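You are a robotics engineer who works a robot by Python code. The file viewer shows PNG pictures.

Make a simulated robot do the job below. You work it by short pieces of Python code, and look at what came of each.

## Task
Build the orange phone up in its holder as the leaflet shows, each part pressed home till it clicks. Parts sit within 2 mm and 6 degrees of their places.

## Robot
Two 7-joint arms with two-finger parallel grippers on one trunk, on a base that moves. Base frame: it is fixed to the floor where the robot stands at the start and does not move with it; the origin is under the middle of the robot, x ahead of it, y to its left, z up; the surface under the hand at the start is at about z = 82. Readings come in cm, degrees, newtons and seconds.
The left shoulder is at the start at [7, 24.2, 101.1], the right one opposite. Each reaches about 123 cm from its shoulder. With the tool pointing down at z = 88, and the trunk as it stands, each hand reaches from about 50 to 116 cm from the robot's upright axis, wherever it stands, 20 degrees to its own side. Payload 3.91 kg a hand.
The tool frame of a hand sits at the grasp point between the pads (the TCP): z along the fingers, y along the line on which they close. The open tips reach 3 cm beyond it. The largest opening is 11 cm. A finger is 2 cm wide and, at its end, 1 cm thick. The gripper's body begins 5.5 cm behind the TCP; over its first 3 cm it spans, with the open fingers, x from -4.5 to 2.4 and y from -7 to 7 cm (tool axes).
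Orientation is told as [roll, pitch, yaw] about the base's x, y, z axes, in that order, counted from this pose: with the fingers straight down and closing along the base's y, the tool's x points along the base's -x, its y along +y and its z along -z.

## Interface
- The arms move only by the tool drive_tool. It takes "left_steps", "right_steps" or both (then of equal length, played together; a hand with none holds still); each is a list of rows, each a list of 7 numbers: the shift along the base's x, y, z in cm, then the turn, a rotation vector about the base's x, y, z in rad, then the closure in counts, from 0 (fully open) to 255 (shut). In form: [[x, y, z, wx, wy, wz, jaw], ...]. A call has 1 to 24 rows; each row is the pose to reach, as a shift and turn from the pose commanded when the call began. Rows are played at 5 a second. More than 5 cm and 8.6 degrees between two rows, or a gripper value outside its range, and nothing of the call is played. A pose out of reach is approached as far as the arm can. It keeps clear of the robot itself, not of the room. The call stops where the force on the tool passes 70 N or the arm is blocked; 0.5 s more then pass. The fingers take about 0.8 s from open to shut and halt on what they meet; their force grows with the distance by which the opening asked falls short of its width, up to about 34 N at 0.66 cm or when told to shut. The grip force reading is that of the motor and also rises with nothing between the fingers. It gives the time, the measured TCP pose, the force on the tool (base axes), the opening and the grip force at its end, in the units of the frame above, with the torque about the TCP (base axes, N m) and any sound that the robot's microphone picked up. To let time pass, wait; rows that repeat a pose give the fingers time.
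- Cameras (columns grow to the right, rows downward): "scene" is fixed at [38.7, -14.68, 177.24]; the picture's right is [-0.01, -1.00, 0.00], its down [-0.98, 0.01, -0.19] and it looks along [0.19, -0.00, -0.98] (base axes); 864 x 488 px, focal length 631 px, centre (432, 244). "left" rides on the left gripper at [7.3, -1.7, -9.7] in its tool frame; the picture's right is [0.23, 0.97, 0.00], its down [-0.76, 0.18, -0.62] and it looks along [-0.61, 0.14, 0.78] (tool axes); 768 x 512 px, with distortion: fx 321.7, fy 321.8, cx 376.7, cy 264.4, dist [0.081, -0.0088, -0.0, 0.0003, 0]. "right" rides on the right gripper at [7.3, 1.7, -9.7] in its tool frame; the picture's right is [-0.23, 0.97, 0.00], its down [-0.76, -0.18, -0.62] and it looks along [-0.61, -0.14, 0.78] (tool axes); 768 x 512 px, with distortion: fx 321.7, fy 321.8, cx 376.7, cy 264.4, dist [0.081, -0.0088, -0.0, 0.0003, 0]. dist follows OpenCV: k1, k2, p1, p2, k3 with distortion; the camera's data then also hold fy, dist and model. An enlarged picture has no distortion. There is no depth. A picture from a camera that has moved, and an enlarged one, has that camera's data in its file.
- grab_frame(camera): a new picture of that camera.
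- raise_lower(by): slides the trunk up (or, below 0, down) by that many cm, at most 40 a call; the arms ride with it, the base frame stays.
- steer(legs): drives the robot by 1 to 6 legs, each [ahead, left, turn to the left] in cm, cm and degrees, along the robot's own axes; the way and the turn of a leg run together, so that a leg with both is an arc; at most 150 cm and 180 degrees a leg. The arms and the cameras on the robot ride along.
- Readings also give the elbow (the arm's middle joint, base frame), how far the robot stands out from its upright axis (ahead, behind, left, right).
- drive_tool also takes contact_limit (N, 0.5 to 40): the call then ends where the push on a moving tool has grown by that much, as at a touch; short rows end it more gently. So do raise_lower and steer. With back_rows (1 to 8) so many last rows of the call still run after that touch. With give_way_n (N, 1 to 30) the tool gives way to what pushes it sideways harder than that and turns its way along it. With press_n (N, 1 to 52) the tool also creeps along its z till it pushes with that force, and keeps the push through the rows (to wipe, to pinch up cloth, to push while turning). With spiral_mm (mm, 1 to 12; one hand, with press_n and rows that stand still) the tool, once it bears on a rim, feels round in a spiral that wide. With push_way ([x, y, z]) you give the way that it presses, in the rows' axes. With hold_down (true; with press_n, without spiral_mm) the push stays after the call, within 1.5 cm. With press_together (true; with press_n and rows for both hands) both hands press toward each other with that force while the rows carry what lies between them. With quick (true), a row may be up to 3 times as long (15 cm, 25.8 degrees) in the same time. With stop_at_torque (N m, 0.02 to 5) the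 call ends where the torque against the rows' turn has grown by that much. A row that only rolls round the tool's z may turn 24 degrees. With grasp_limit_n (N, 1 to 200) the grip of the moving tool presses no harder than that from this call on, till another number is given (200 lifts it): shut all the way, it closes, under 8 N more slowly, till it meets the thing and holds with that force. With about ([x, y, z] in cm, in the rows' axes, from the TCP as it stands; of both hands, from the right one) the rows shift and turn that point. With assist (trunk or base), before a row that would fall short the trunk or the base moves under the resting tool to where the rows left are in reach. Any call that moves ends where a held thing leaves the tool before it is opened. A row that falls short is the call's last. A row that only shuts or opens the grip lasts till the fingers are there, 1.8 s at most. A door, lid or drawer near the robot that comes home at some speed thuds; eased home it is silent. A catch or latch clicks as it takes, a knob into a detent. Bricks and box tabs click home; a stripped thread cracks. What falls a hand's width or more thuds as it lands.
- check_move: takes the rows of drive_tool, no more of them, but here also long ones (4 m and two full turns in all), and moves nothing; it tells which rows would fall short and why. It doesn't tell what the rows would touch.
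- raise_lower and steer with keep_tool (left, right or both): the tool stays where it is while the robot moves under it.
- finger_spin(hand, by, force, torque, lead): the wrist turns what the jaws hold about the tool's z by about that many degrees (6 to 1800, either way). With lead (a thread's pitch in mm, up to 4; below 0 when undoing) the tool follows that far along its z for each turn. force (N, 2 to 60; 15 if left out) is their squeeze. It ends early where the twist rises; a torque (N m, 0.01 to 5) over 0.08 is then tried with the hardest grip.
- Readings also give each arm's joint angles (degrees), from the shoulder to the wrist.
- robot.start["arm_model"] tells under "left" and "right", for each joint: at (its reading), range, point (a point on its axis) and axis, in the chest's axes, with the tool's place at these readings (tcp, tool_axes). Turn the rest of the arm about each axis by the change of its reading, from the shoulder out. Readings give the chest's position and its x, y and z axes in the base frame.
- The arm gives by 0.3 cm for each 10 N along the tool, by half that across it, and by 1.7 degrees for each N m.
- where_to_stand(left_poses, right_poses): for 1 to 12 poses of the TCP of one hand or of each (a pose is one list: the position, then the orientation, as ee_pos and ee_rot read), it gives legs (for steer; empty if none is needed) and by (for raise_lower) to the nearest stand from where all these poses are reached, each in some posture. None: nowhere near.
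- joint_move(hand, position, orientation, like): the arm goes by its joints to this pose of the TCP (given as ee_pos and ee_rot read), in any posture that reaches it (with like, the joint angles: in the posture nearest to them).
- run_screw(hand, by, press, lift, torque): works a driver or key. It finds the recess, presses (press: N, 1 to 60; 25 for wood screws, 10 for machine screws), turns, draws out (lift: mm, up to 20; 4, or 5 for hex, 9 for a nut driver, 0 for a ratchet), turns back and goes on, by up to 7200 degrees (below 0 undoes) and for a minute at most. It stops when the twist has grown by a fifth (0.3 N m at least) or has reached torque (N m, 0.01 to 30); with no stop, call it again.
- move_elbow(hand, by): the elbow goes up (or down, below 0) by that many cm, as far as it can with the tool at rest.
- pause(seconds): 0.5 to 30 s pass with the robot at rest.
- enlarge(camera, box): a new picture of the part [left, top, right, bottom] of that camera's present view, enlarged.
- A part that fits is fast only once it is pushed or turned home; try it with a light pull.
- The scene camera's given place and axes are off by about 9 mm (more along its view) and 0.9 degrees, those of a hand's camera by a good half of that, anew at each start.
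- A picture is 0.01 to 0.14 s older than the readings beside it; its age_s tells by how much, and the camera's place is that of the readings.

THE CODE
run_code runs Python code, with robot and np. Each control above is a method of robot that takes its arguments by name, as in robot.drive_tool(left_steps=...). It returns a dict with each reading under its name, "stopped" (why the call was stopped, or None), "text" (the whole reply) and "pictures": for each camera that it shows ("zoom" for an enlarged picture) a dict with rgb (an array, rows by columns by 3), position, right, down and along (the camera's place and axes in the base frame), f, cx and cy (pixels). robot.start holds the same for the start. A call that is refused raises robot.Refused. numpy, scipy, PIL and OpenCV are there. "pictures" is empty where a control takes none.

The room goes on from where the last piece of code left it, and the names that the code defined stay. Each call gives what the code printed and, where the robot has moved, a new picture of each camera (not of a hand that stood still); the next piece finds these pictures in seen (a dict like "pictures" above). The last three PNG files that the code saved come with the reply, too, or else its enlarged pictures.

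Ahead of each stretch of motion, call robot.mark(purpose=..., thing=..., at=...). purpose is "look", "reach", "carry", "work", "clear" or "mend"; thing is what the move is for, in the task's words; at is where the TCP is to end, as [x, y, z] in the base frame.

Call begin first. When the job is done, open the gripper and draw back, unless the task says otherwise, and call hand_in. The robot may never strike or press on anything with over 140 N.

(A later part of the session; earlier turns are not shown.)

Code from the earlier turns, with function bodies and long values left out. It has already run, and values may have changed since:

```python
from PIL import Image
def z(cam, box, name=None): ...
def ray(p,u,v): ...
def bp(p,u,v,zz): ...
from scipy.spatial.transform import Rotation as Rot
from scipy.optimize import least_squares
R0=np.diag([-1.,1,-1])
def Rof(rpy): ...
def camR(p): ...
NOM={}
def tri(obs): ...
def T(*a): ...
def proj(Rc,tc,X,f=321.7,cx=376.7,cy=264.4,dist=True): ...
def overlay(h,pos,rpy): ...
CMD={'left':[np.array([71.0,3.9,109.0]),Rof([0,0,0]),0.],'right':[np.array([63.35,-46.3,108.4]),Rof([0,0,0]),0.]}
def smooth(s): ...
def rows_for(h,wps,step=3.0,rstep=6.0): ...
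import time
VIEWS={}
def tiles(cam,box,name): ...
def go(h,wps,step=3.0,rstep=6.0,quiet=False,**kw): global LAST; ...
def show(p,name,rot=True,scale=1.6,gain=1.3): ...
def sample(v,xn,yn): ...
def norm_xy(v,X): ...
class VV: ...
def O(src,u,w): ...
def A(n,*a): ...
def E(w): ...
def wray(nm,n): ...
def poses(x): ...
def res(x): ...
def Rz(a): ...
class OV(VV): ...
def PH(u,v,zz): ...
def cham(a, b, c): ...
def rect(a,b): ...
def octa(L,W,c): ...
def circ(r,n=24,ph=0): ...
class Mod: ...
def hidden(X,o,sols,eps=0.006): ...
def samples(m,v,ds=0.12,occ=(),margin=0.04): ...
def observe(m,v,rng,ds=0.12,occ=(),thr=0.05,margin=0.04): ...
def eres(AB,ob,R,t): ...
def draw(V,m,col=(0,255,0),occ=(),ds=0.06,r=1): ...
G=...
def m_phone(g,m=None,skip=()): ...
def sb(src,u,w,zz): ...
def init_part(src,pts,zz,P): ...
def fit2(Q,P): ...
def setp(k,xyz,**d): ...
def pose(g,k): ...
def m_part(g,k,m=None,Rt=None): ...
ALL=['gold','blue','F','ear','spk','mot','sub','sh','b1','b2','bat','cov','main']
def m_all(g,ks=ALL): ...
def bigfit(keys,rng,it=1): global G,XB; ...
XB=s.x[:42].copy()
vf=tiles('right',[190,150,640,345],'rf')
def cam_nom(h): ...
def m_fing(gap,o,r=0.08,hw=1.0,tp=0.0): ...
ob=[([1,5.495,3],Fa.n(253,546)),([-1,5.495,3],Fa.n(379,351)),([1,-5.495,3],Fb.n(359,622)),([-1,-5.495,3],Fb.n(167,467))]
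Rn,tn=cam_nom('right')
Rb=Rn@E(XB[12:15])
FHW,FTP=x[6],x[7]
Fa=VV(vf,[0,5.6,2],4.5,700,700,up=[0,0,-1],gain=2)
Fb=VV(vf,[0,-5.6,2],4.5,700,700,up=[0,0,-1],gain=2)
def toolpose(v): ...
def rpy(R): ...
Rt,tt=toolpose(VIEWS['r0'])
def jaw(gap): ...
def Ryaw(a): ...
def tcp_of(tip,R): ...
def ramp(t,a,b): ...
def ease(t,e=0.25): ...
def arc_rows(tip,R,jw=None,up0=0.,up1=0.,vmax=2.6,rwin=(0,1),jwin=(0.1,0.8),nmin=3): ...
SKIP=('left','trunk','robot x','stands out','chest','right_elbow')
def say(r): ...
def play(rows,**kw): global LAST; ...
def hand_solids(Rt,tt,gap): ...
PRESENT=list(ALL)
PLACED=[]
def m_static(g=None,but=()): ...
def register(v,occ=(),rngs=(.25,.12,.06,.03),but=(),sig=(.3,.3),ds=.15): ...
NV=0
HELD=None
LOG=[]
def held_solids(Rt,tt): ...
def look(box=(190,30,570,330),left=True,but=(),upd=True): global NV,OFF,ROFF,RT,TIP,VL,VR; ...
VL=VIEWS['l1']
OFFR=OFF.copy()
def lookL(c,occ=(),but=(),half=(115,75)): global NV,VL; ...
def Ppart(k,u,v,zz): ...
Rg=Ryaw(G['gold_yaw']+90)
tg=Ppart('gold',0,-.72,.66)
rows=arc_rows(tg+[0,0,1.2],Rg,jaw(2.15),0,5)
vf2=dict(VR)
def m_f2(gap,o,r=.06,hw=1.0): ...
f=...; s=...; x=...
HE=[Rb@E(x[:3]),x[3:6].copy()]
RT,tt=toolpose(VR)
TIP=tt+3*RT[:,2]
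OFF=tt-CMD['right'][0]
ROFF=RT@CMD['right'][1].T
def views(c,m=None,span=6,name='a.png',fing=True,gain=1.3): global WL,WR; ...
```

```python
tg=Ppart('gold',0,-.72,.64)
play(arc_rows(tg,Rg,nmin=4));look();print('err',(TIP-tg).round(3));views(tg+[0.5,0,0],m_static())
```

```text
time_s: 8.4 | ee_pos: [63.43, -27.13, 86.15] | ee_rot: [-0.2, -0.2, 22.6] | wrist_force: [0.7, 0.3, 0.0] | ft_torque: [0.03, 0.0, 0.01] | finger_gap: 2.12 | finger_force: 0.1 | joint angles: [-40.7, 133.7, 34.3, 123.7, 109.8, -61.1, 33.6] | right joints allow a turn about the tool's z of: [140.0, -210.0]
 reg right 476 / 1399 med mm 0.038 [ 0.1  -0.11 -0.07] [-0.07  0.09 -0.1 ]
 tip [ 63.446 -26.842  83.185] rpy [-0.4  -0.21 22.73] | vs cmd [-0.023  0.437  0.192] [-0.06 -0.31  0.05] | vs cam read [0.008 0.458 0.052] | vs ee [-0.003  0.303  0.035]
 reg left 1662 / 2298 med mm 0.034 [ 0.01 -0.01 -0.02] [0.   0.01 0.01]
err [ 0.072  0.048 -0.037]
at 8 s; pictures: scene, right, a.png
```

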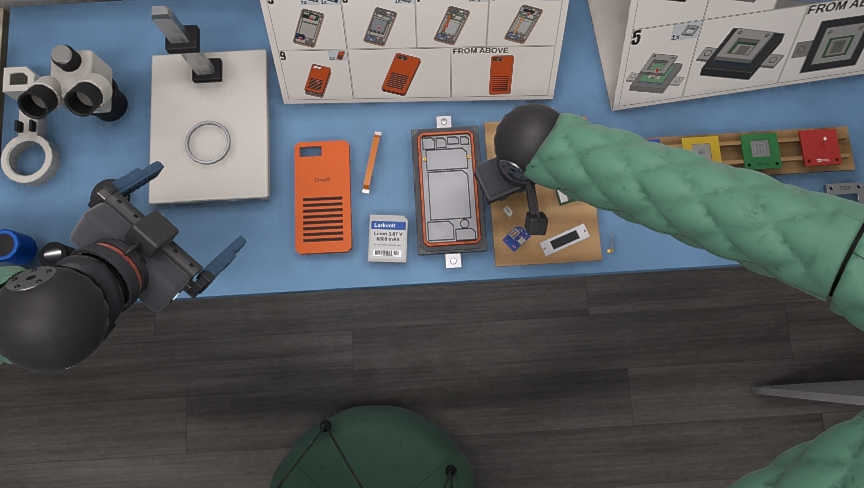

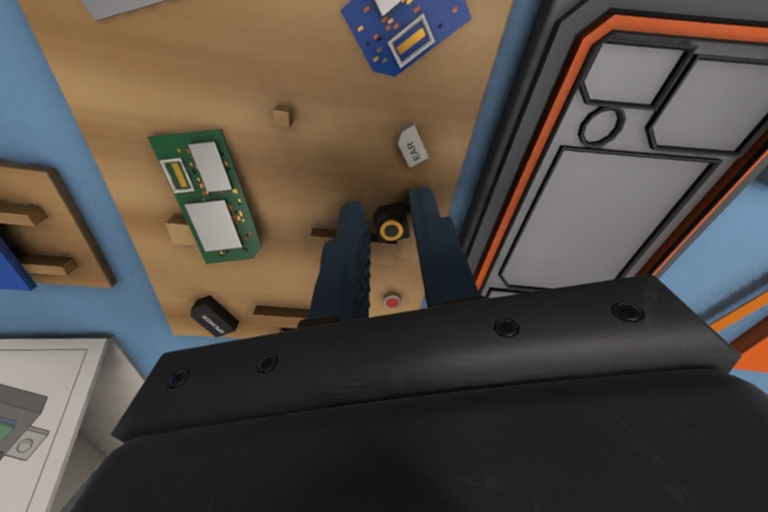

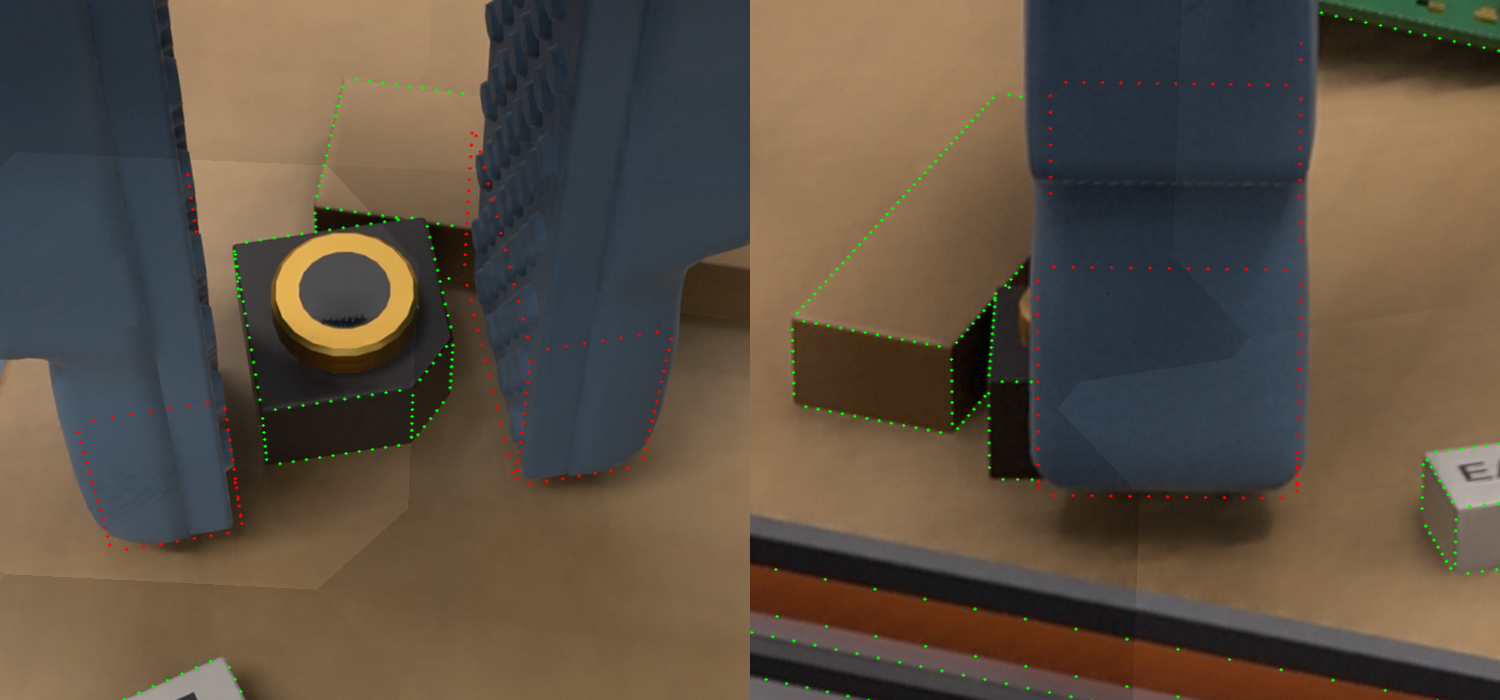

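```python
def grip(n=8):
    return play([[0,0,0,0,0,0,255.]]*2,grasp_limit_n=n)
def fit_part(k,R,t,vs,rngs=(.12,.06,.03),sig=(3,.2),extra=None,occ2=(),mf=None):
    Rt,tt=toolpose(VR);occ=hand_solids(Rt,tt,LAST['right_finger_gap'])+list(occ2);x=np.zeros(6);c=R@np.array([0,0,G[k+'_h']*.7])
    mf=mf or (lambda P:m_part(G,k,Rt=P))
    P=lambda x:(E(x[:3])@R,t+c+x[3:]-E(x[:3])@c)
    for rng in rngs:
        m=mf(P(x));obs=[(v,observe(m,v,rng,.06,occ,margin=.02)) for v in vs];obs=[(v,o) for v,o in obs if o is not None and len(o['I'])];kk=.4*min(1,.04/rng)
        def f(x):
            AB=mf(P(x)).arr();r=kk*np.concatenate([eres(AB,o,v['R'],v['t']) for v,o in obs])
            return np.r_[np.sign(r)*np.sqrt(np.log1p(r*r)),x[:3]/np.radians(sig[0]),x[3:]/sig[1]]
        s=least_squares(f,x,x_scale=[.02]*3+[.05]*3);x=s.x
    AB=mf(P(x)).arr();sd=np.sqrt(np.diag(np.linalg.inv(s.jac.T@s.jac)))
    print(' fit',k,[(v['cam'],len(o['I']),o['tot'],round(float(10*np.median(np.abs(eres(AB,o,v['R'],v['t'])/o['w']))),3)) for v,o in obs],'moved',(x[:3]*57.3).round(2),x[3:].round(3),'sd',(sd[:3]*57.3).round(2),sd[3:].round(3))
    return P(x)
def take(k,fit=True,**kw):
    global HELD
    R,t=pose(G,k)
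    if fit: R,t=fit_part(k,R,t,[VR,VL],occ2=m_static(but=(k,)).sol,**kw)
    Rt,tt=toolpose(VR);HELD=[k,Rt.T@R,Rt.T@(t-tt)];print(' in tool',HELD[2].round(3))
    if k in PRESENT: PRESENT.remove(k)
    return R,t
grip(8);look(but=('gold',));P_=take('gold');views(tg+[.5,0,0],m_part(G,'gold',Rt=P_))
```

```text
time_s: 9.6 | ee_pos: [63.41, -27.17, 86.18] | ee_rot: [-0.1, -0.1, 22.7] | wrist_force: [-0.4, -0.1, -0.3] | mean force: [-0.05, -0.24, 0.05] | ft_torque: [-0.07, -0.01, -0.01] | finger_gap: 1.53 | finger_force: 8.6 | joint angles: [-40.7, 133.6, 34.3, 123.6, 110.0, -61.2, 33.4] | right joints allow a turn about the tool's z of: [140.0, -210.0]
 reg right 387 / 1299 med mm 0.033 [ 0.   -0.05  0.  ] [ 0.03 -0.07  0.01]
 tip [ 63.412 -26.882  83.214] rpy [-0.35 -0.04 22.75] | vs cmd [-0.047  0.398  0.221] [-0.08 -0.13  0.06] | vs cam read [0.073 0.332 0.115] | vs ee [-0.007  0.304  0.034]
 reg left 1639 / 2288 med mm 0.033 [-0.  0.  0.] [-0.    0.01 -0.  ]
 fit gold [('right', 97, 98, 0.035), ('left', 58, 59, 0.056)] moved [-0.64  1.34 -0.43] [-0.01  -0.023  0.084] sd [0.45 0.41 0.39] [0.006 0.005 0.008]
 in tool [-0.646 -0.008  3.549]
at 10 s; pictures: scene, right, a.png
```

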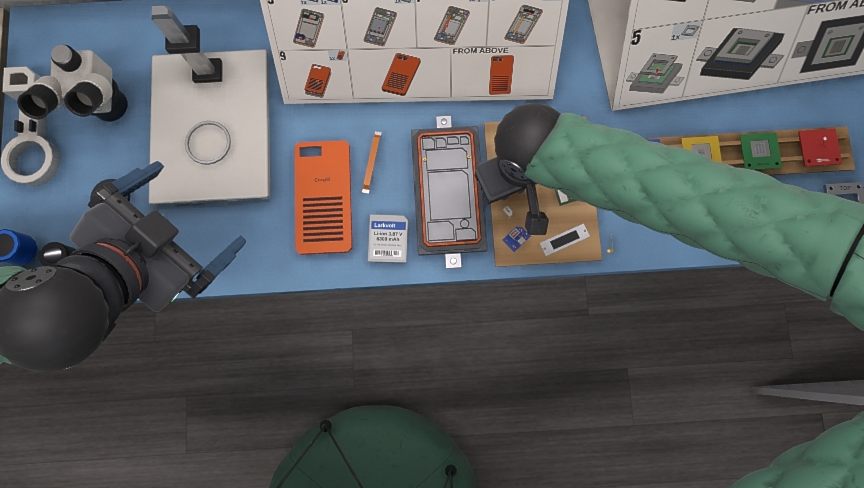

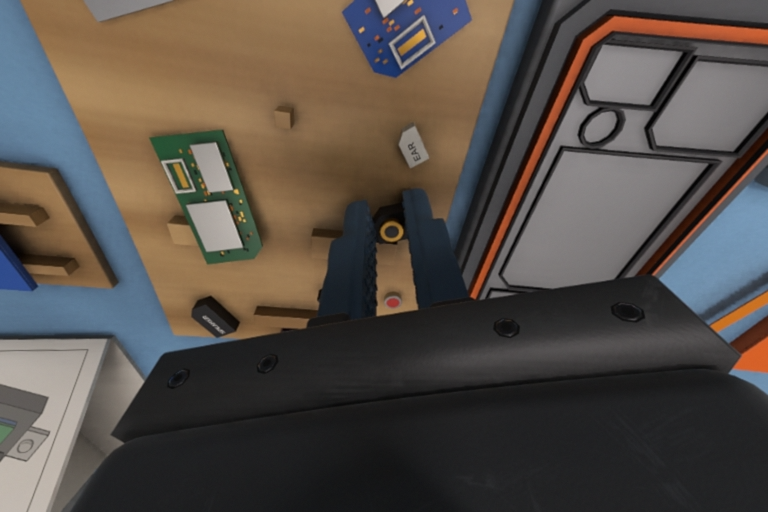

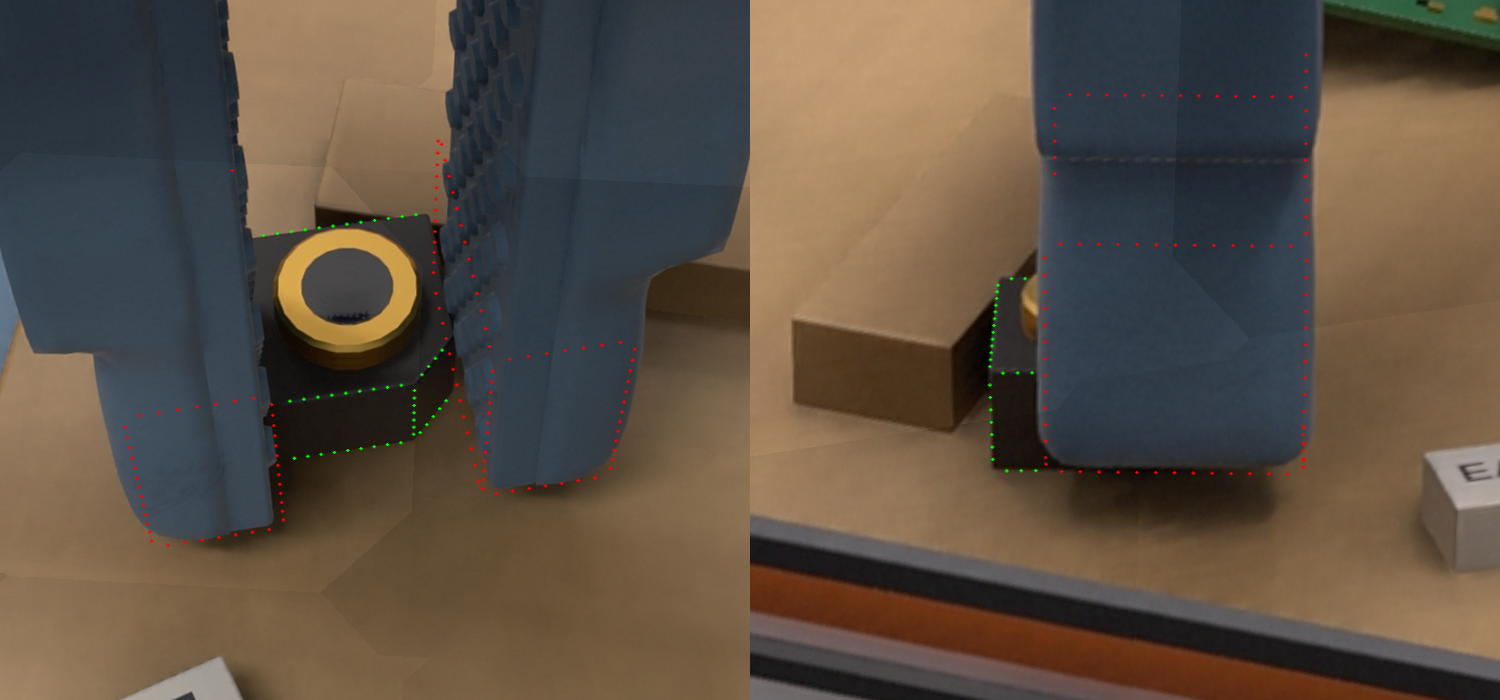

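```python
def PH(u,v,zz): return np.array([G['px'],G['py'],0])+Rz(G['pyaw'])@np.array([u,v,zz])
def toPH(X): return (np.array(X)-[G['px'],G['py'],G['zf']])@Rz(G['pyaw'])
HOME={}
def home(k):
    if k in HOME: return HOME[k]
    return Rz(G['pyaw']),PH(G['p_%s_u'%k],G['p_%s_v'%k],G['zf'])
def tip_for(dz,d=(0,0),level=False):
    Rh,th=home(HELD[0]);R=Rh@HELD[1].T
    if level: R=Ryaw(rpy(R)[2])
    tt=th+Rz(G['pyaw'])@np.array([d[0],d[1],dz])-R@HELD[2];return tt+3*R[:,2],R
def report(k,P):
    Rh,th=home(k);print(' %s vs home: duvz'%k,((P[1]-th)@Rz(G['pyaw'])).round(3),'rot',(Rot.from_matrix(Rh.T@P[0]).as_rotvec()*57.3).round(2))
def check_held(span=5,**kw):
    global HELD
    k=HELD[0];Rt,tt=toolpose(VR);P=fit_part(k,Rt@HELD[1],tt+Rt@HELD[2],[VR,VL],occ2=m_static().sol,**kw)
    HELD=[k,Rt.T@P[0],Rt.T@(P[1]-tt)];print(' in tool',HELD[2].round(3),'tip in phone',toPH(TIP).round(3));report(k,P)
    m=m_static();m_part(G,k,m,Rt=P);views(P[1]+[0,0,.3],m,span,fing=False);return P
def mean_off():
    global OFF,ROFF
    OFF=np.mean([l[0]-l[2] for l in LOG[1:][-6:]],0) if len(LOG)<4 else np.median([l[0]-l[2] for l in LOG[1:][-6:]],0);ROFF=np.eye(3)
mean_off()
tp,Rp=tip_for(0.62)
rows=arc_rows(tp,Rp,None,4,2.5,vmax=2.2,rwin=(.1,.9));print(len(rows),rpy(Rp),robot.check_move(right_steps=rows)['text'])
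robot.mark(purpose='carry',thing='gold camera',at=tcp_of(*tip_for(0.1)).round(1).tolist())
play(rows);look();P_=check_held()
```

```text
13 [-0.28619548 -1.52085298 93.28948168] every row is in reach
time_s: 12.5 | ee_pos: [70.95, -15.56, 87.86] | ee_rot: [-0.6, -1.5, 93.3] | wrist_force: [-0.7, -0.4, -1.1] | ft_torque: [0.02, 0.03, 0.02] | finger_gap: 1.53 | finger_force: 9.1 | joint angles: [-53.2, 142.2, 50.7, 113.0, 112.3, -65.2, -32.7] | right joints allow a turn about the tool's z of: [200.0, -140.0]
 reg right 545 / 2174 med mm 0.020 [-0.03  0.06  0.03] [ 0.05 -0.09 -0.02]
 tip [ 70.907 -15.176  85.006] rpy [-0.44 -1.51 93.44] | vs cmd [0.002 0.523 0.381] [-0.01 -0.15  0.15] | vs cam read [0.088 0.275 0.082] | vs ee [-0.061  0.304  0.145]
 reg left 1049 / 2232 med mm 0.035 [-0.01 -0.    0.02] [-0.02  0.07  0.01]
 fit gold [('right', 100, 100, 0.033), ('left', 113, 116, 0.045)] moved [ 0.5  -0.29  0.42] [-0.005 -0.005 -0.003] sd [0.28 0.37 0.27] [0.003 0.004 0.005]
 in tool [-0.647 -0.006  3.552] tip in phone [7.198 2.038 1.326]
 gold vs home: duvz [0.047 0.104 0.791] rot [ 0.47 -0.47  0.57]
at 13 s; pictures: scene, right, a.png
```

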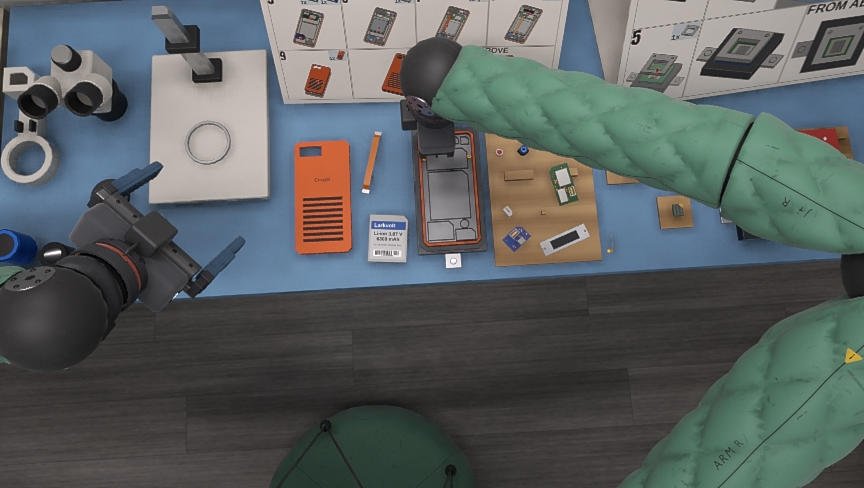

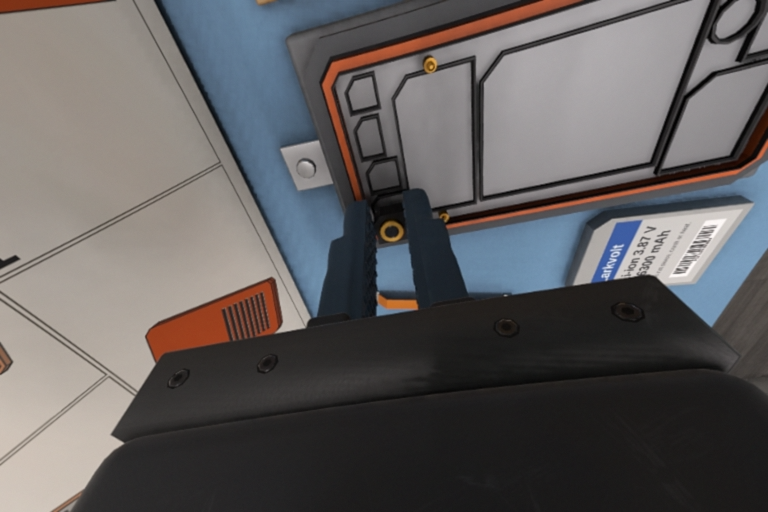

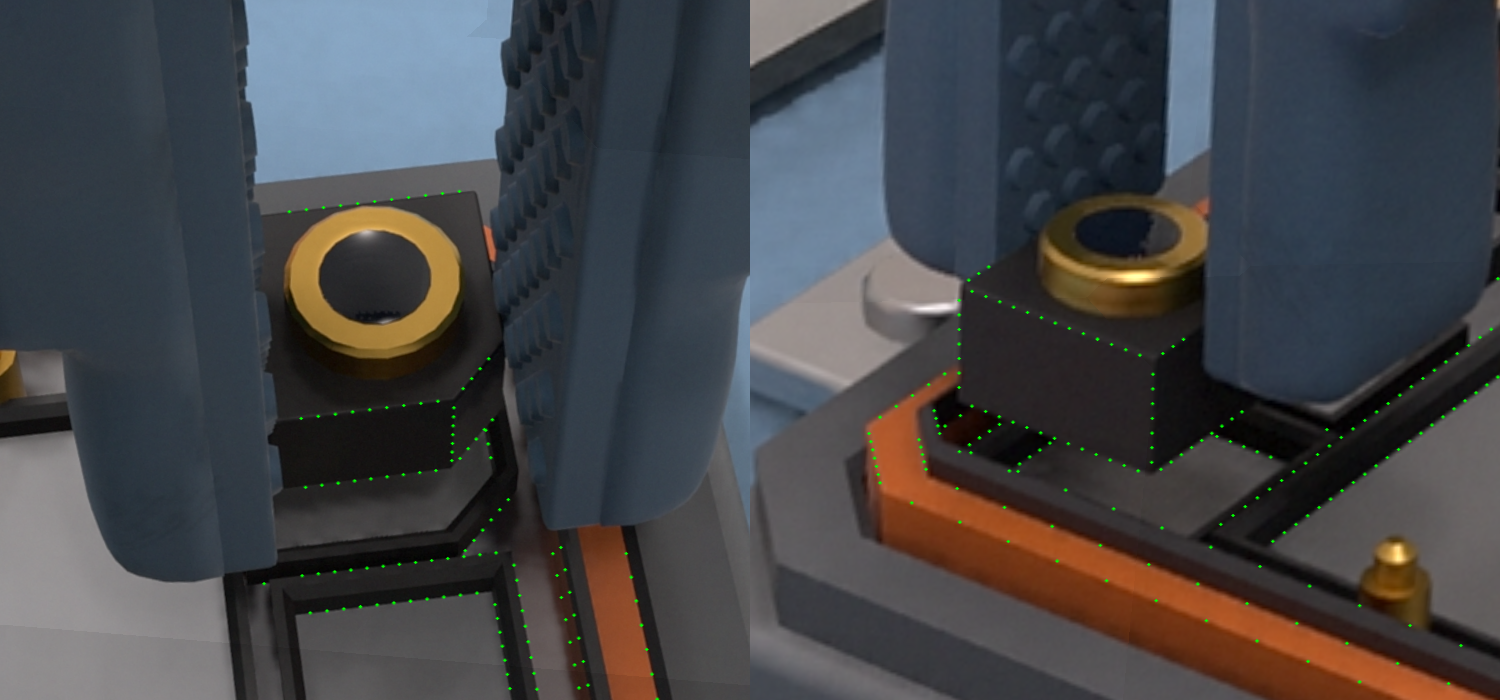

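```python
tp,Rp=tip_for(0.33);play(arc_rows(tp,Rp,nmin=4));look();P_=check_held()
```

```text
time_s: 13.7 | ee_pos: [70.85, -15.72, 87.38] | ee_rot: [0.1, -1.2, 92.9] | wrist_force: [0.5, -0.4, -0.3] | ft_torque: [-0.02, 0.0, -0.01] | finger_gap: 1.53 | finger_force: 8.8 | joint angles: [-53.5, 142.6, 50.3, 112.9, 112.3, -65.3, -32.2] | right joints allow a turn about the tool's z of: [200.0, -140.0]
 reg right 520 / 2143 med mm 0.019 [-0.09  0.12 -0.08] [ 0.01  0.04 -0.05]
 tip [ 70.818 -15.278  84.449] rpy [ 0.13 -1.03 92.82] | vs cmd [-0.037  0.523  0.279] [-0.01 -0.06  0.1 ] | vs cam read [0.069 0.354 0.034] | vs ee [-0.023  0.388  0.068]
 reg left 943 / 2105 med mm 0.046 [ 0.01  0.01 -0.  ] [ 0.01 -0.    0.01]
 fit gold [('right', 67, 78, 0.06), ('left', 63, 67, 0.034)] moved [ 0.79 -0.66  1.13] [ 0.01   0.024 -0.015] sd [0.37 0.49 0.48] [0.006 0.006 0.007]
 in tool [-0.679 -0.024  3.567] tip in phone [7.105 1.941 0.768]
 gold vs home: duvz [-0.026  0.033  0.213] rot [ 0.76 -0.6   1.09]
at 14 s; pictures: scene, right, a.png
```

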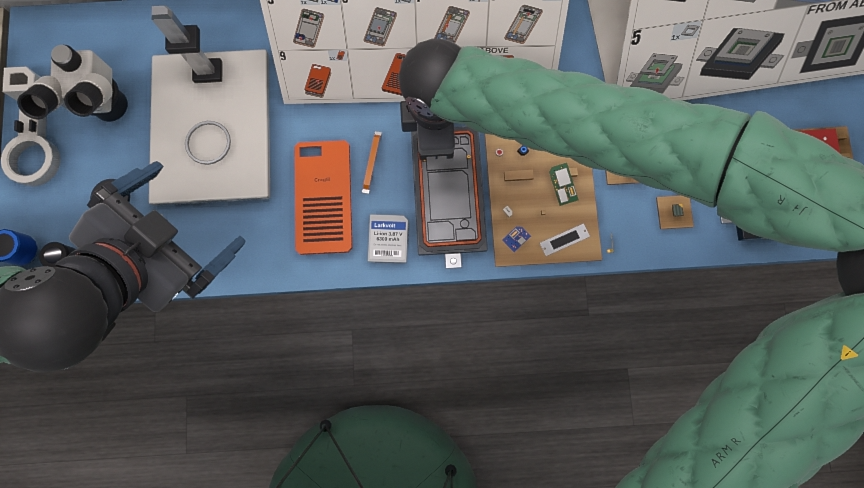

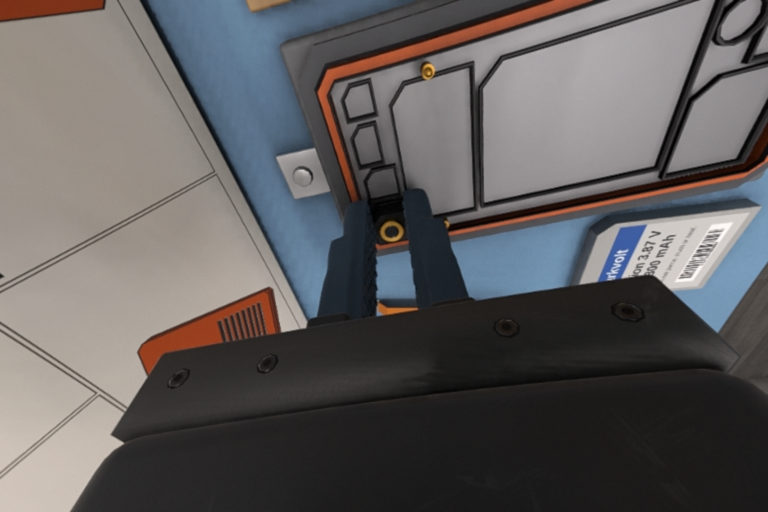

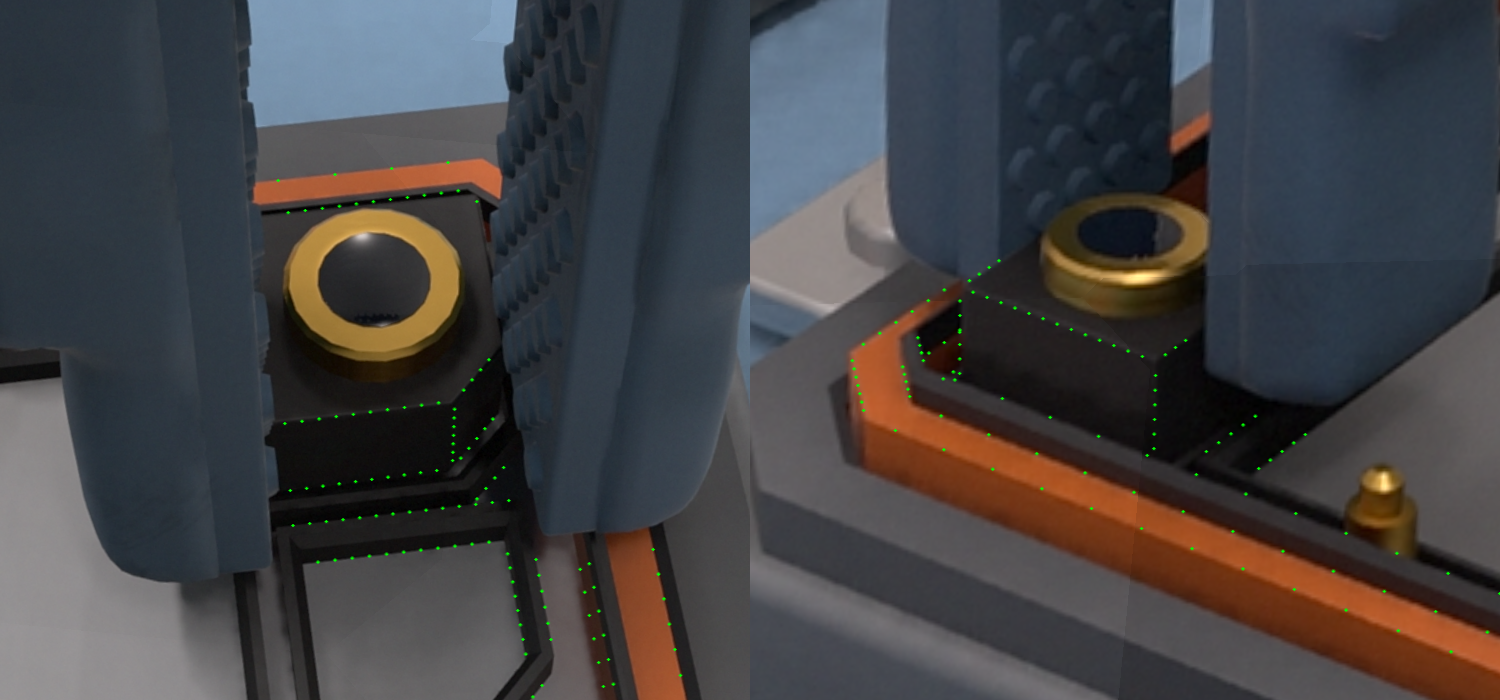

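```python
def down(dz,n=4,d=(0,0),**kw):
    D=Rz(G['pyaw'])@np.array([d[0],d[1],0]);j=CMD['right'][2]
    return play([[D[0]*min(1,2*i/n),D[1]*min(1,2*i/n),-dz*i/n,0,0,0,j] for i in range(1,n+1)],**kw)
HELD[2]=np.array([-0.647,-0.006,3.552])
down(.3,4,(.03,0),contact_limit=4);look();P_=check_held(rngs=(.04,.025),sig=(1,.05))
```

```text
time_s: 15.2 | ee_pos: [70.77, -15.72, 87.27] | ee_rot: [0.1, -1.2, 92.9] | wrist_force: [0.4, 0.9, 1.3] | ft_torque: [-0.02, -0.04, -0.02] | finger_gap: 1.53 | finger_force: 8.9 | joint angles: [-53.5, 142.5, 50.3, 112.9, 112.3, -65.2, -32.2] | right joints allow a turn about the tool's z of: [200.0, -140.0] | stopped in row 4 (right hand): the force on the tool changed by as much as was asked; the commanded pose now lies on the row's line, as far along as the tool got
 reg right 523 / 2131 med mm 0.020 [ 0.03 -0.01 -0.03] [0.01 0.02 0.02]
 tip [ 70.837 -15.315  84.365] rpy [ 0.11 -1.02 92.83] | vs cmd [0.075 0.352 0.094] [-0.02 -0.07  0.12] | vs cam read [0.08  0.371 0.1  ] | vs ee [0.075 0.352 0.094]
 reg left 940 / 2099 med mm 0.062 [-0.02  0.02 -0.01] [ 0.04  0.03 -0.01]
 fit gold [('right', 60, 67, 0.023), ('left', 61, 64, 0.022)] moved [-0.67  0.67 -0.92] [ 0.002  0.014 -0.009] sd [0.34 0.46 0.4 ] [0.006 0.005 0.007]
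 in tool [-6.540e-01 -1.000e-03  3.561e+00] tip in phone [7.122 1.903 0.684]
 gold vs home: duvz [-0.031 -0.029  0.135] rot [0.11 0.08 0.18]
at 15 s; pictures: scene, a.png
```

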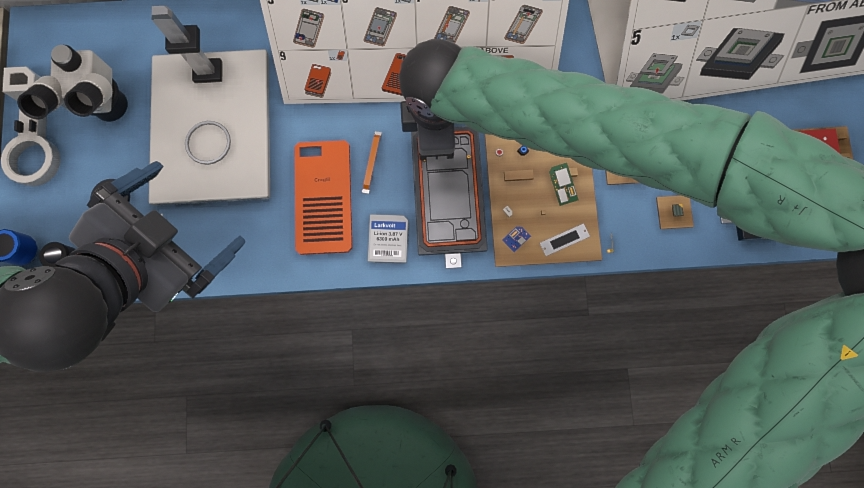

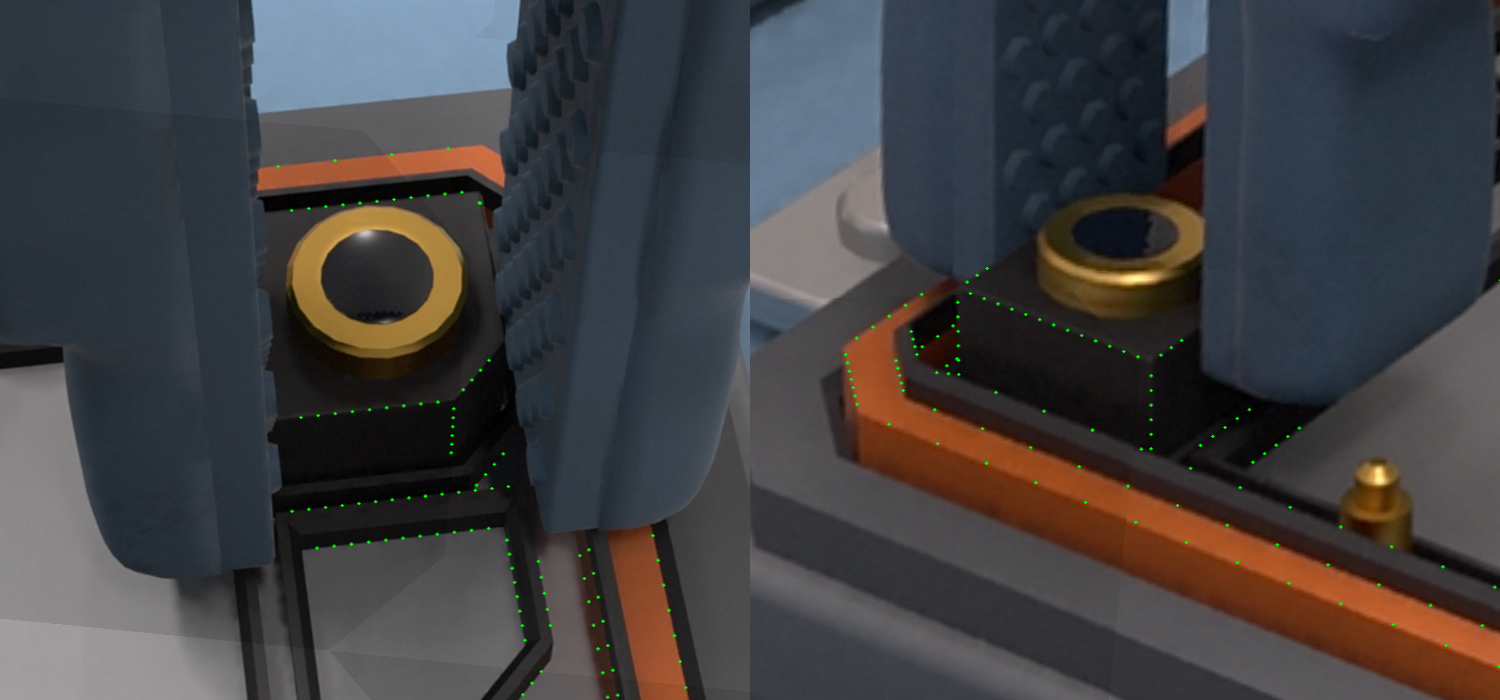

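```python
def release_to(tip,R,gap_open,rise,gap_end=0.,nopen=2):
    """open, rise, then shift over the part while the fingers shut"""
    global HELD
    p0,Ra,j0=CMD['right'];D=tcp_of(tip,R)-p0;rv=Rot.from_matrix(ROFF.T@R@Ra.T).as_rotvec();jo=jaw(gap_open);je=jaw(gap_end)
    rows=[[0,0,0,0,0,0,jo]]*nopen+[[0,0,rise*.35,0,0,0,jo],[0,0,rise*.85,0,0,0,jo],[D[0]*.2,D[1]*.2,rise,*(rv*.3),jo],[D[0]*.65,D[1]*.65,max(rise,D[2]),*(rv*.7),jo],[*D,*rv,je],[*D,*rv,je]]
    k=HELD[0];HELD=None;put(k,home(k));PRESENT.append(k);PLACED.append(k);return play(rows)
def put(k,P):
    e=Rot.from_matrix(P[0]).as_euler('xyz',degrees=True);G.update({k+'_x':P[1][0],k+'_y':P[1][1],k+'_z':P[1][2],k+'_rx':e[0],k+'_ry':e[1],k+'_yaw':e[2]})
def check_part(k,span=5,dz=0,**kw):
    R,t=pose(G,k);P=fit_part(k,R,t+[0,0,dz],[VR,VL],occ2=m_static(but=(k,)).sol,**kw);report(k,P);print(' tip in phone',toPH(TIP).round(3))
    m=m_static(but=(k,));m_part(G,k,m,Rt=P);views(P[1]+[0,0,.5],m,span,fing=False);return P
R90=Ryaw(G['pyaw']+90);tpress=PH(7.15,2.35,1.5)
robot.mark(purpose='work',thing='gold camera',at=tcp_of(PH(7.15,2.35,G['zf']+1.1),R90).round(1).tolist())
release_to(PH(7.15,2.35,G['zf']+1.55),R90,2.05,0.9);look(but=('gold',));P_=check_part('gold',dz=.03,rngs=(.07,.04,.025),sig=(1.5,.1))
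```

```text
time_s: 17.8 | ee_pos: [70.82, -15.26, 88.23] | ee_rot: [0.1, 0.1, 92.8] | wrist_force: [-0.8, 0.1, 0.2] | ft_torque: [-0.03, -0.03, 0.0] | finger_gap: 0.05 | finger_force: 0.9 | joint angles: [-52.8, 143.6, 50.4, 112.6, 112.8, -66.3, -31.8] | right joints allow a turn about the tool's z of: [200.0, -140.0]
 reg right 499 / 2250 med mm 0.067 [ 1.08 -0.31 -0.13] [-0.12 -0.29 -0.21]
 tip [ 70.918 -14.882  85.197] rpy [-0.25 -0.98 92.72] | vs cmd [0.139 0.285 0.061] [ 0.97 -0.27  0.02] | vs cam read [0.03  0.255 0.02 ] | vs ee [ 0.087  0.326 -0.033]
 reg left 1123 / 2326 med mm 0.048 [ 0.05 -0.03  0.09] [-0.11 -0.08  0.04]
 fit gold [('right', 6, 12, 0.013), ('left', 101, 105, 0.027)] moved [-0.21 -0.81 -0.39] [-0.015  0.044  0.127] sd [0.65 0.55 0.68] [0.013 0.02  0.017]
 gold vs home: duvz [-0.004  0.042  0.157] rot [-0.25 -0.79 -0.39]
 tip in phone [7.224 2.332 1.517]
at 18 s; pictures: scene, right, a.png
```

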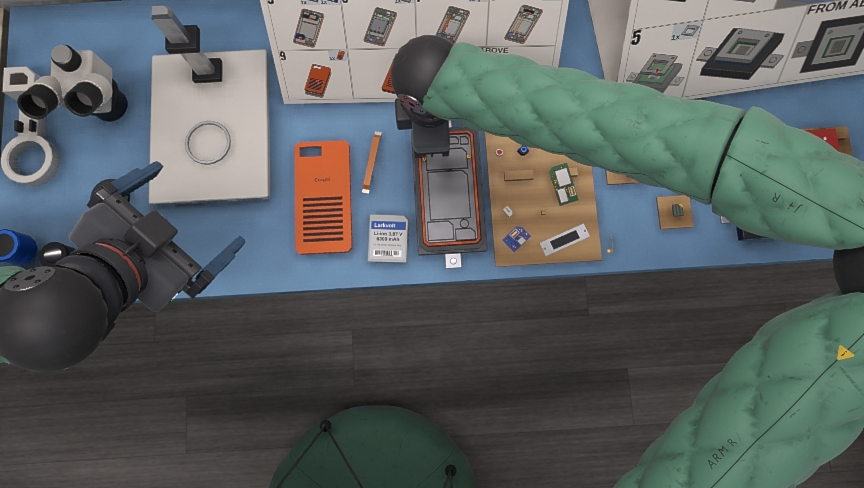

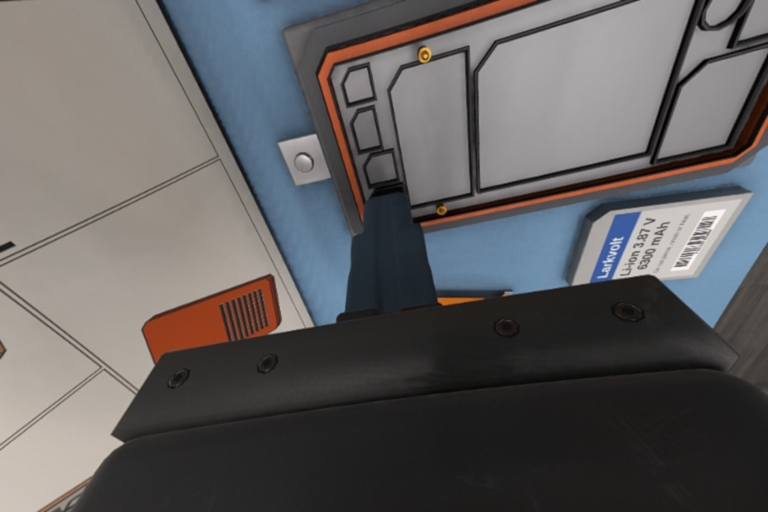

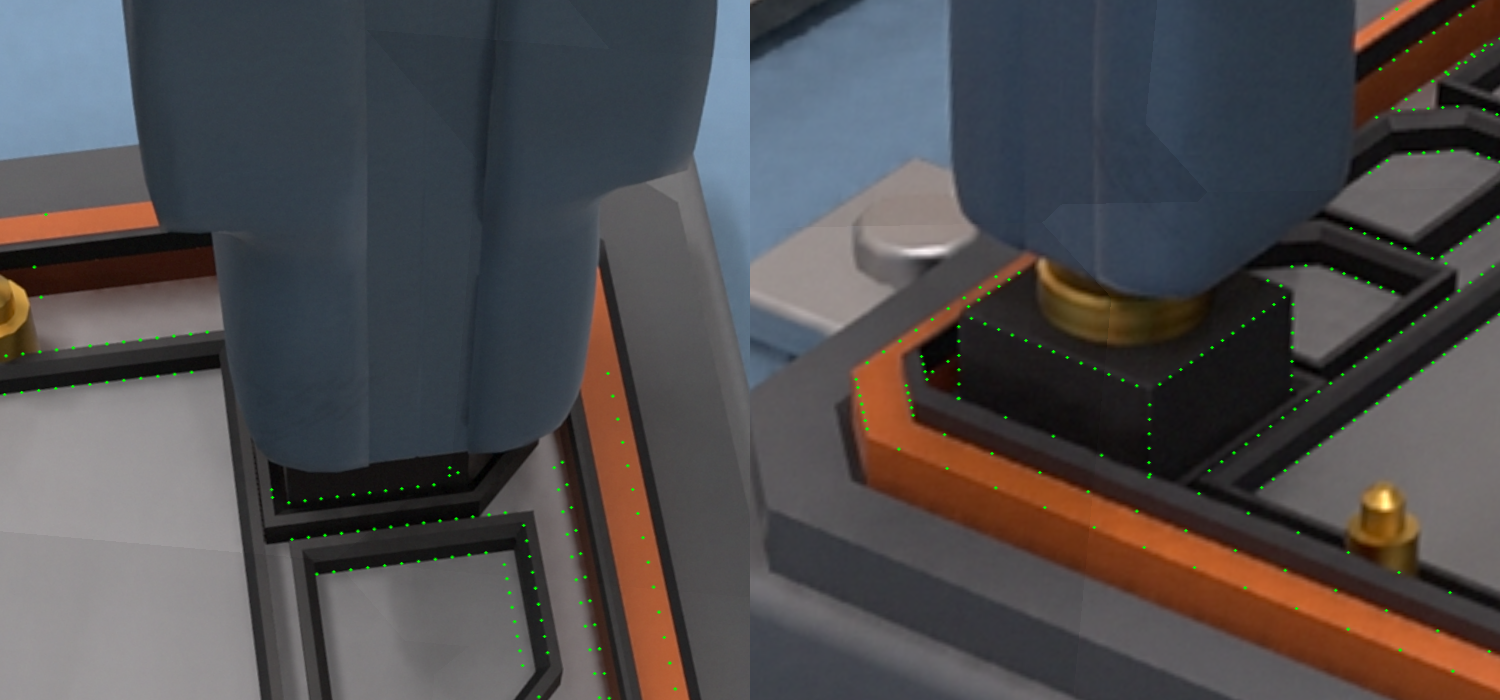

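```python
def register(v,occ=(),rngs=(.12,.06,.03),but=(),sig=(.12,.2),ds=.15,spread=.13):
    m=m_static(but=but);AB=m.arr();Ri,ti=v['R'].copy(),v['t'].copy()
    def run(x,rngs,ds):
        for rng in rngs:
            v['R']=E(x[:3])@Ri;v['t']=ti+x[3:]
            o=observe(m,v,rng,ds,occ,margin=.15);k=0.4*min(1,.03/rng)
            def f(x):
                r=k*eres(AB,o,E(x[:3])@Ri,ti+x[3:]);return np.r_[np.sign(r)*np.sqrt(np.log1p(r*r)),x[:3]/np.radians(sig[0]*(.3 if rng>.05 else 1)),x[3:]/sig[1]]
            x=least_squares(f,x,x_scale=[.01]*3+[.1]*3,max_nfev=20).x
        e=np.abs(eres(AB,o,E(x[:3])@Ri,ti+x[3:])/o['w']);return x,e,o
    c=[run(np.r_[0,0,0,a*spread,b*spread,0],rngs,.3) for a,b in((0,0),(1,1),(-1,1),(1,-1),(-1,-1))]
    sc_=[int((e<.01).sum()) for x,e,o in c];x,e,o=run(c[int(np.argmax(sc_))][0],(rngs[-1]*1.3,rngs[-1]),ds)
    v['R']=E(x[:3])@Ri;v['t']=ti+x[3:]
    print(' reg',v['cam'],sc_,len(e),'inl %.2f med mm %.3f'%((e<.01).mean(),10*np.median(e)),(x[:3]*57.3).round(2),x[3:].round(2))
LREF=(VIEWS['l5']['R'].copy(),VIEWS['l5']['t'].copy())
def lookL(c,occ=(),but=(),half=(115,75)):
    global VL,NV
    u,w=proj(VL['R'],VL['t'],c)[0];NV+=1;u=max(u,half[0]);w=max(w,half[1])
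    VL=tiles('left',[u-half[0],w-half[1],u+half[0],w+half[1]],'l%d'%(NV+1));VL['R']=LREF[0].copy();VL['t']=LREF[1].copy()
    register(VL,occ,(.12,.07,.04),but,(.15,.06),spread=.08)
down(.85,8,contact_limit=12);t0=time.time();look(but=('gold',));P_=check_part('gold',dz=.03,rngs=(.1,.05,.025),sig=(1.5,.1));print(time.time()-t0)
```

```text
time_s: 20.2 | ee_pos: [70.79, -15.29, 87.8] | ee_rot: [0.1, 0.1, 92.8] | wrist_force: [0.3, 0.8, 2.0] | ft_torque: [0.0, -0.03, 0.03] | finger_gap: 0.05 | finger_force: 1.1 | joint angles: [-52.9, 143.7, 50.2, 112.6, 112.6, -66.0, -31.6] | right joints allow a turn about the tool's z of: [200.0, -140.0] | heard: snap | stopped in row 8 (right hand): the force on the tool changed by as much as was asked; the commanded pose now lies on the row's line, as far along as the tool got
 reg right [316, 175, 187, 141, 91] 542 inl 0.99 med mm 0.020 [-0.03 -0.01  0.06] [0.   0.04 0.08]
 tip [ 70.852 -14.79   84.905] rpy [ 0.1   0.17 92.95] | vs cmd [0.067 0.509 0.105] [-0.2   0.02  0.25] | vs cam read [0.054 0.347 0.136] | vs ee [0.067 0.509 0.105]
 reg left [539, 541, 541, 542, 538] 1065 inl 0.83 med mm 0.047 [ 0.02 -0.03  0.12] [-0.11  0.02  0.02]
 fit gold [('right', 3, 3, 0.119), ('left', 79, 89, 0.049)] moved [-0.11 -0.15 -0.25] [-0.011  0.026  0.035] sd [1.09 0.92 0.91] [0.021 0.028 0.03 ]
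 gold vs home: duvz [-0.008  0.026  0.065] rot [-0.12 -0.15 -0.25]
 tip in phone [7.163 2.426 1.225]
25.097164154052734
at 20 s; pictures: scene, right, a.png
```

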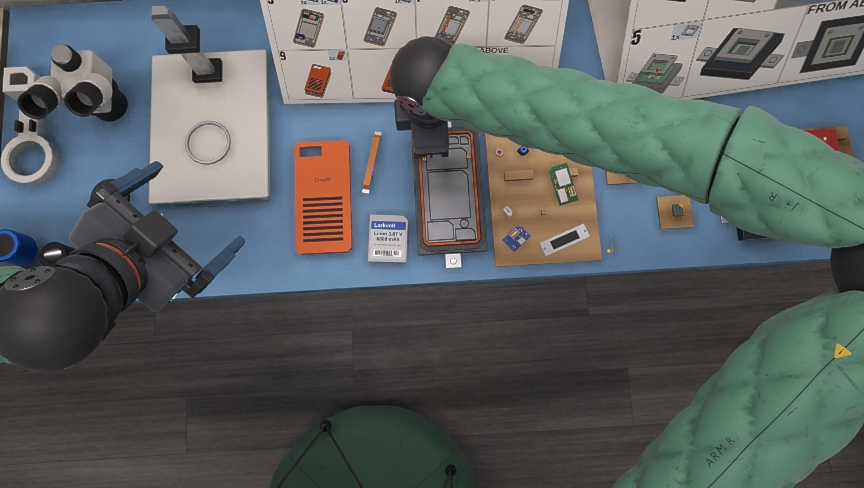

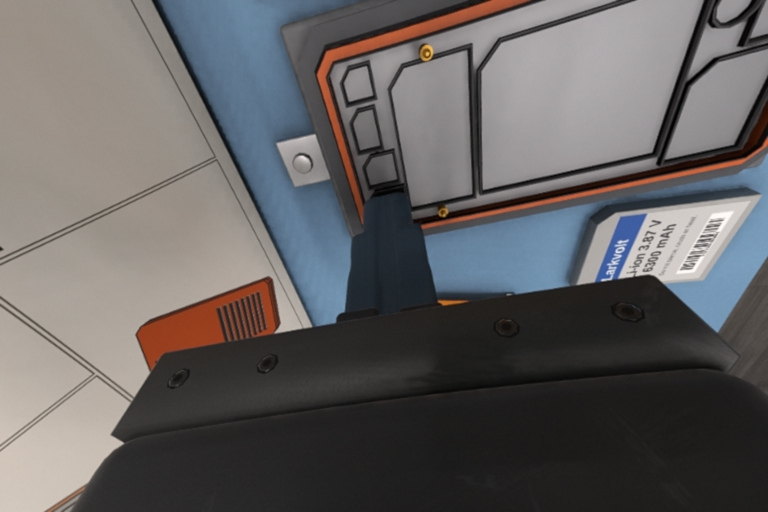

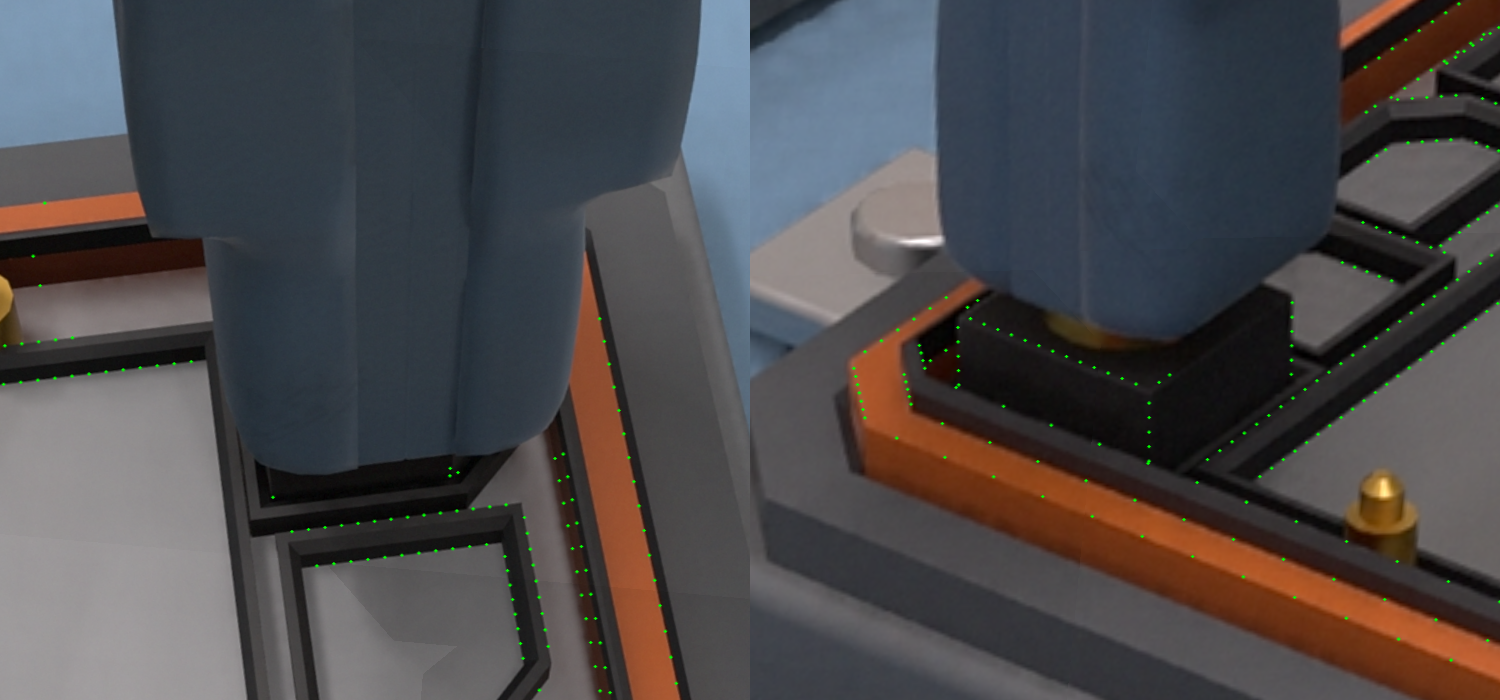

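```python
Rg=Ryaw(G['blue_yaw']+90);tg=Ppart('blue',0,-.52,.64);ROFF=np.eye(3)
rows=arc_rows(tg+[0,0,1.0],Rg,jaw(1.85),3.5,3,rwin=(.04,.96),jwin=(.3,.7));print(len(rows),robot.check_move(right_steps=rows)['text'])
robot.mark(purpose='reach',thing='blue camera',at=tcp_of(tg,Rg).round(1).tolist())
play(rows);look();print('err',(TIP-tg).round(3));P_=check_part('gold',rngs=(.08,.04,.025),sig=(1.5,.05));views(tg+[0,0,.5],m_static(),name='b.png')
```

```text
22 every row is in reach
time_s: 24.8 | ee_pos: [69.34, -29.24, 87.16] | ee_rot: [0.0, 0.1, -48.8] | wrist_force: [-0.7, 0.5, -0.6] | ft_torque: [0.0, 0.01, -0.04] | finger_gap: 1.79 | finger_force: 0.0 | joint angles: [-41.5, 136.3, 33.2, 115.3, 114.8, -61.3, 96.9] | right joints allow a turn about the tool's z of: [80.0, -270.0]
 reg right [151, 153, 69, 80, 39] 394 inl 0.64 med mm 0.055 [ 0.01 -0.   -0.08] [ 0.08  0.07 -0.1 ]
 tip [ 69.397 -28.842  84.253] rpy [-2.800e-01 -1.000e-02 -4.864e+01] | vs cmd [0.092 0.352 0.136] [-0.2   0.21  0.22] | vs cam read [ 0.125  0.39  -0.008] | vs ee [0.067 0.408 0.093]
 reg left [693, 693, 694, 693, 693] 1385 inl 0.86 med mm 0.034 [ 0.03 -0.    0.08] [-0.06 -0.07  0.01]
err [ 0.015 -0.167  1.031]
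 fit gold [('left', 107, 109, 0.022)] moved [-0.27 -0.54 -0.36] [ 0.003 -0.001  0.007] sd [0.46 0.45 0.67] [0.027 0.033 0.026]
 gold vs home: duvz [ 0.008 -0.005  0.008] rot [-0.29 -0.53 -0.36]
 tip in phone [  5.02  -11.537   0.572]
at 25 s; pictures: scene, right, a.png, b.png
```

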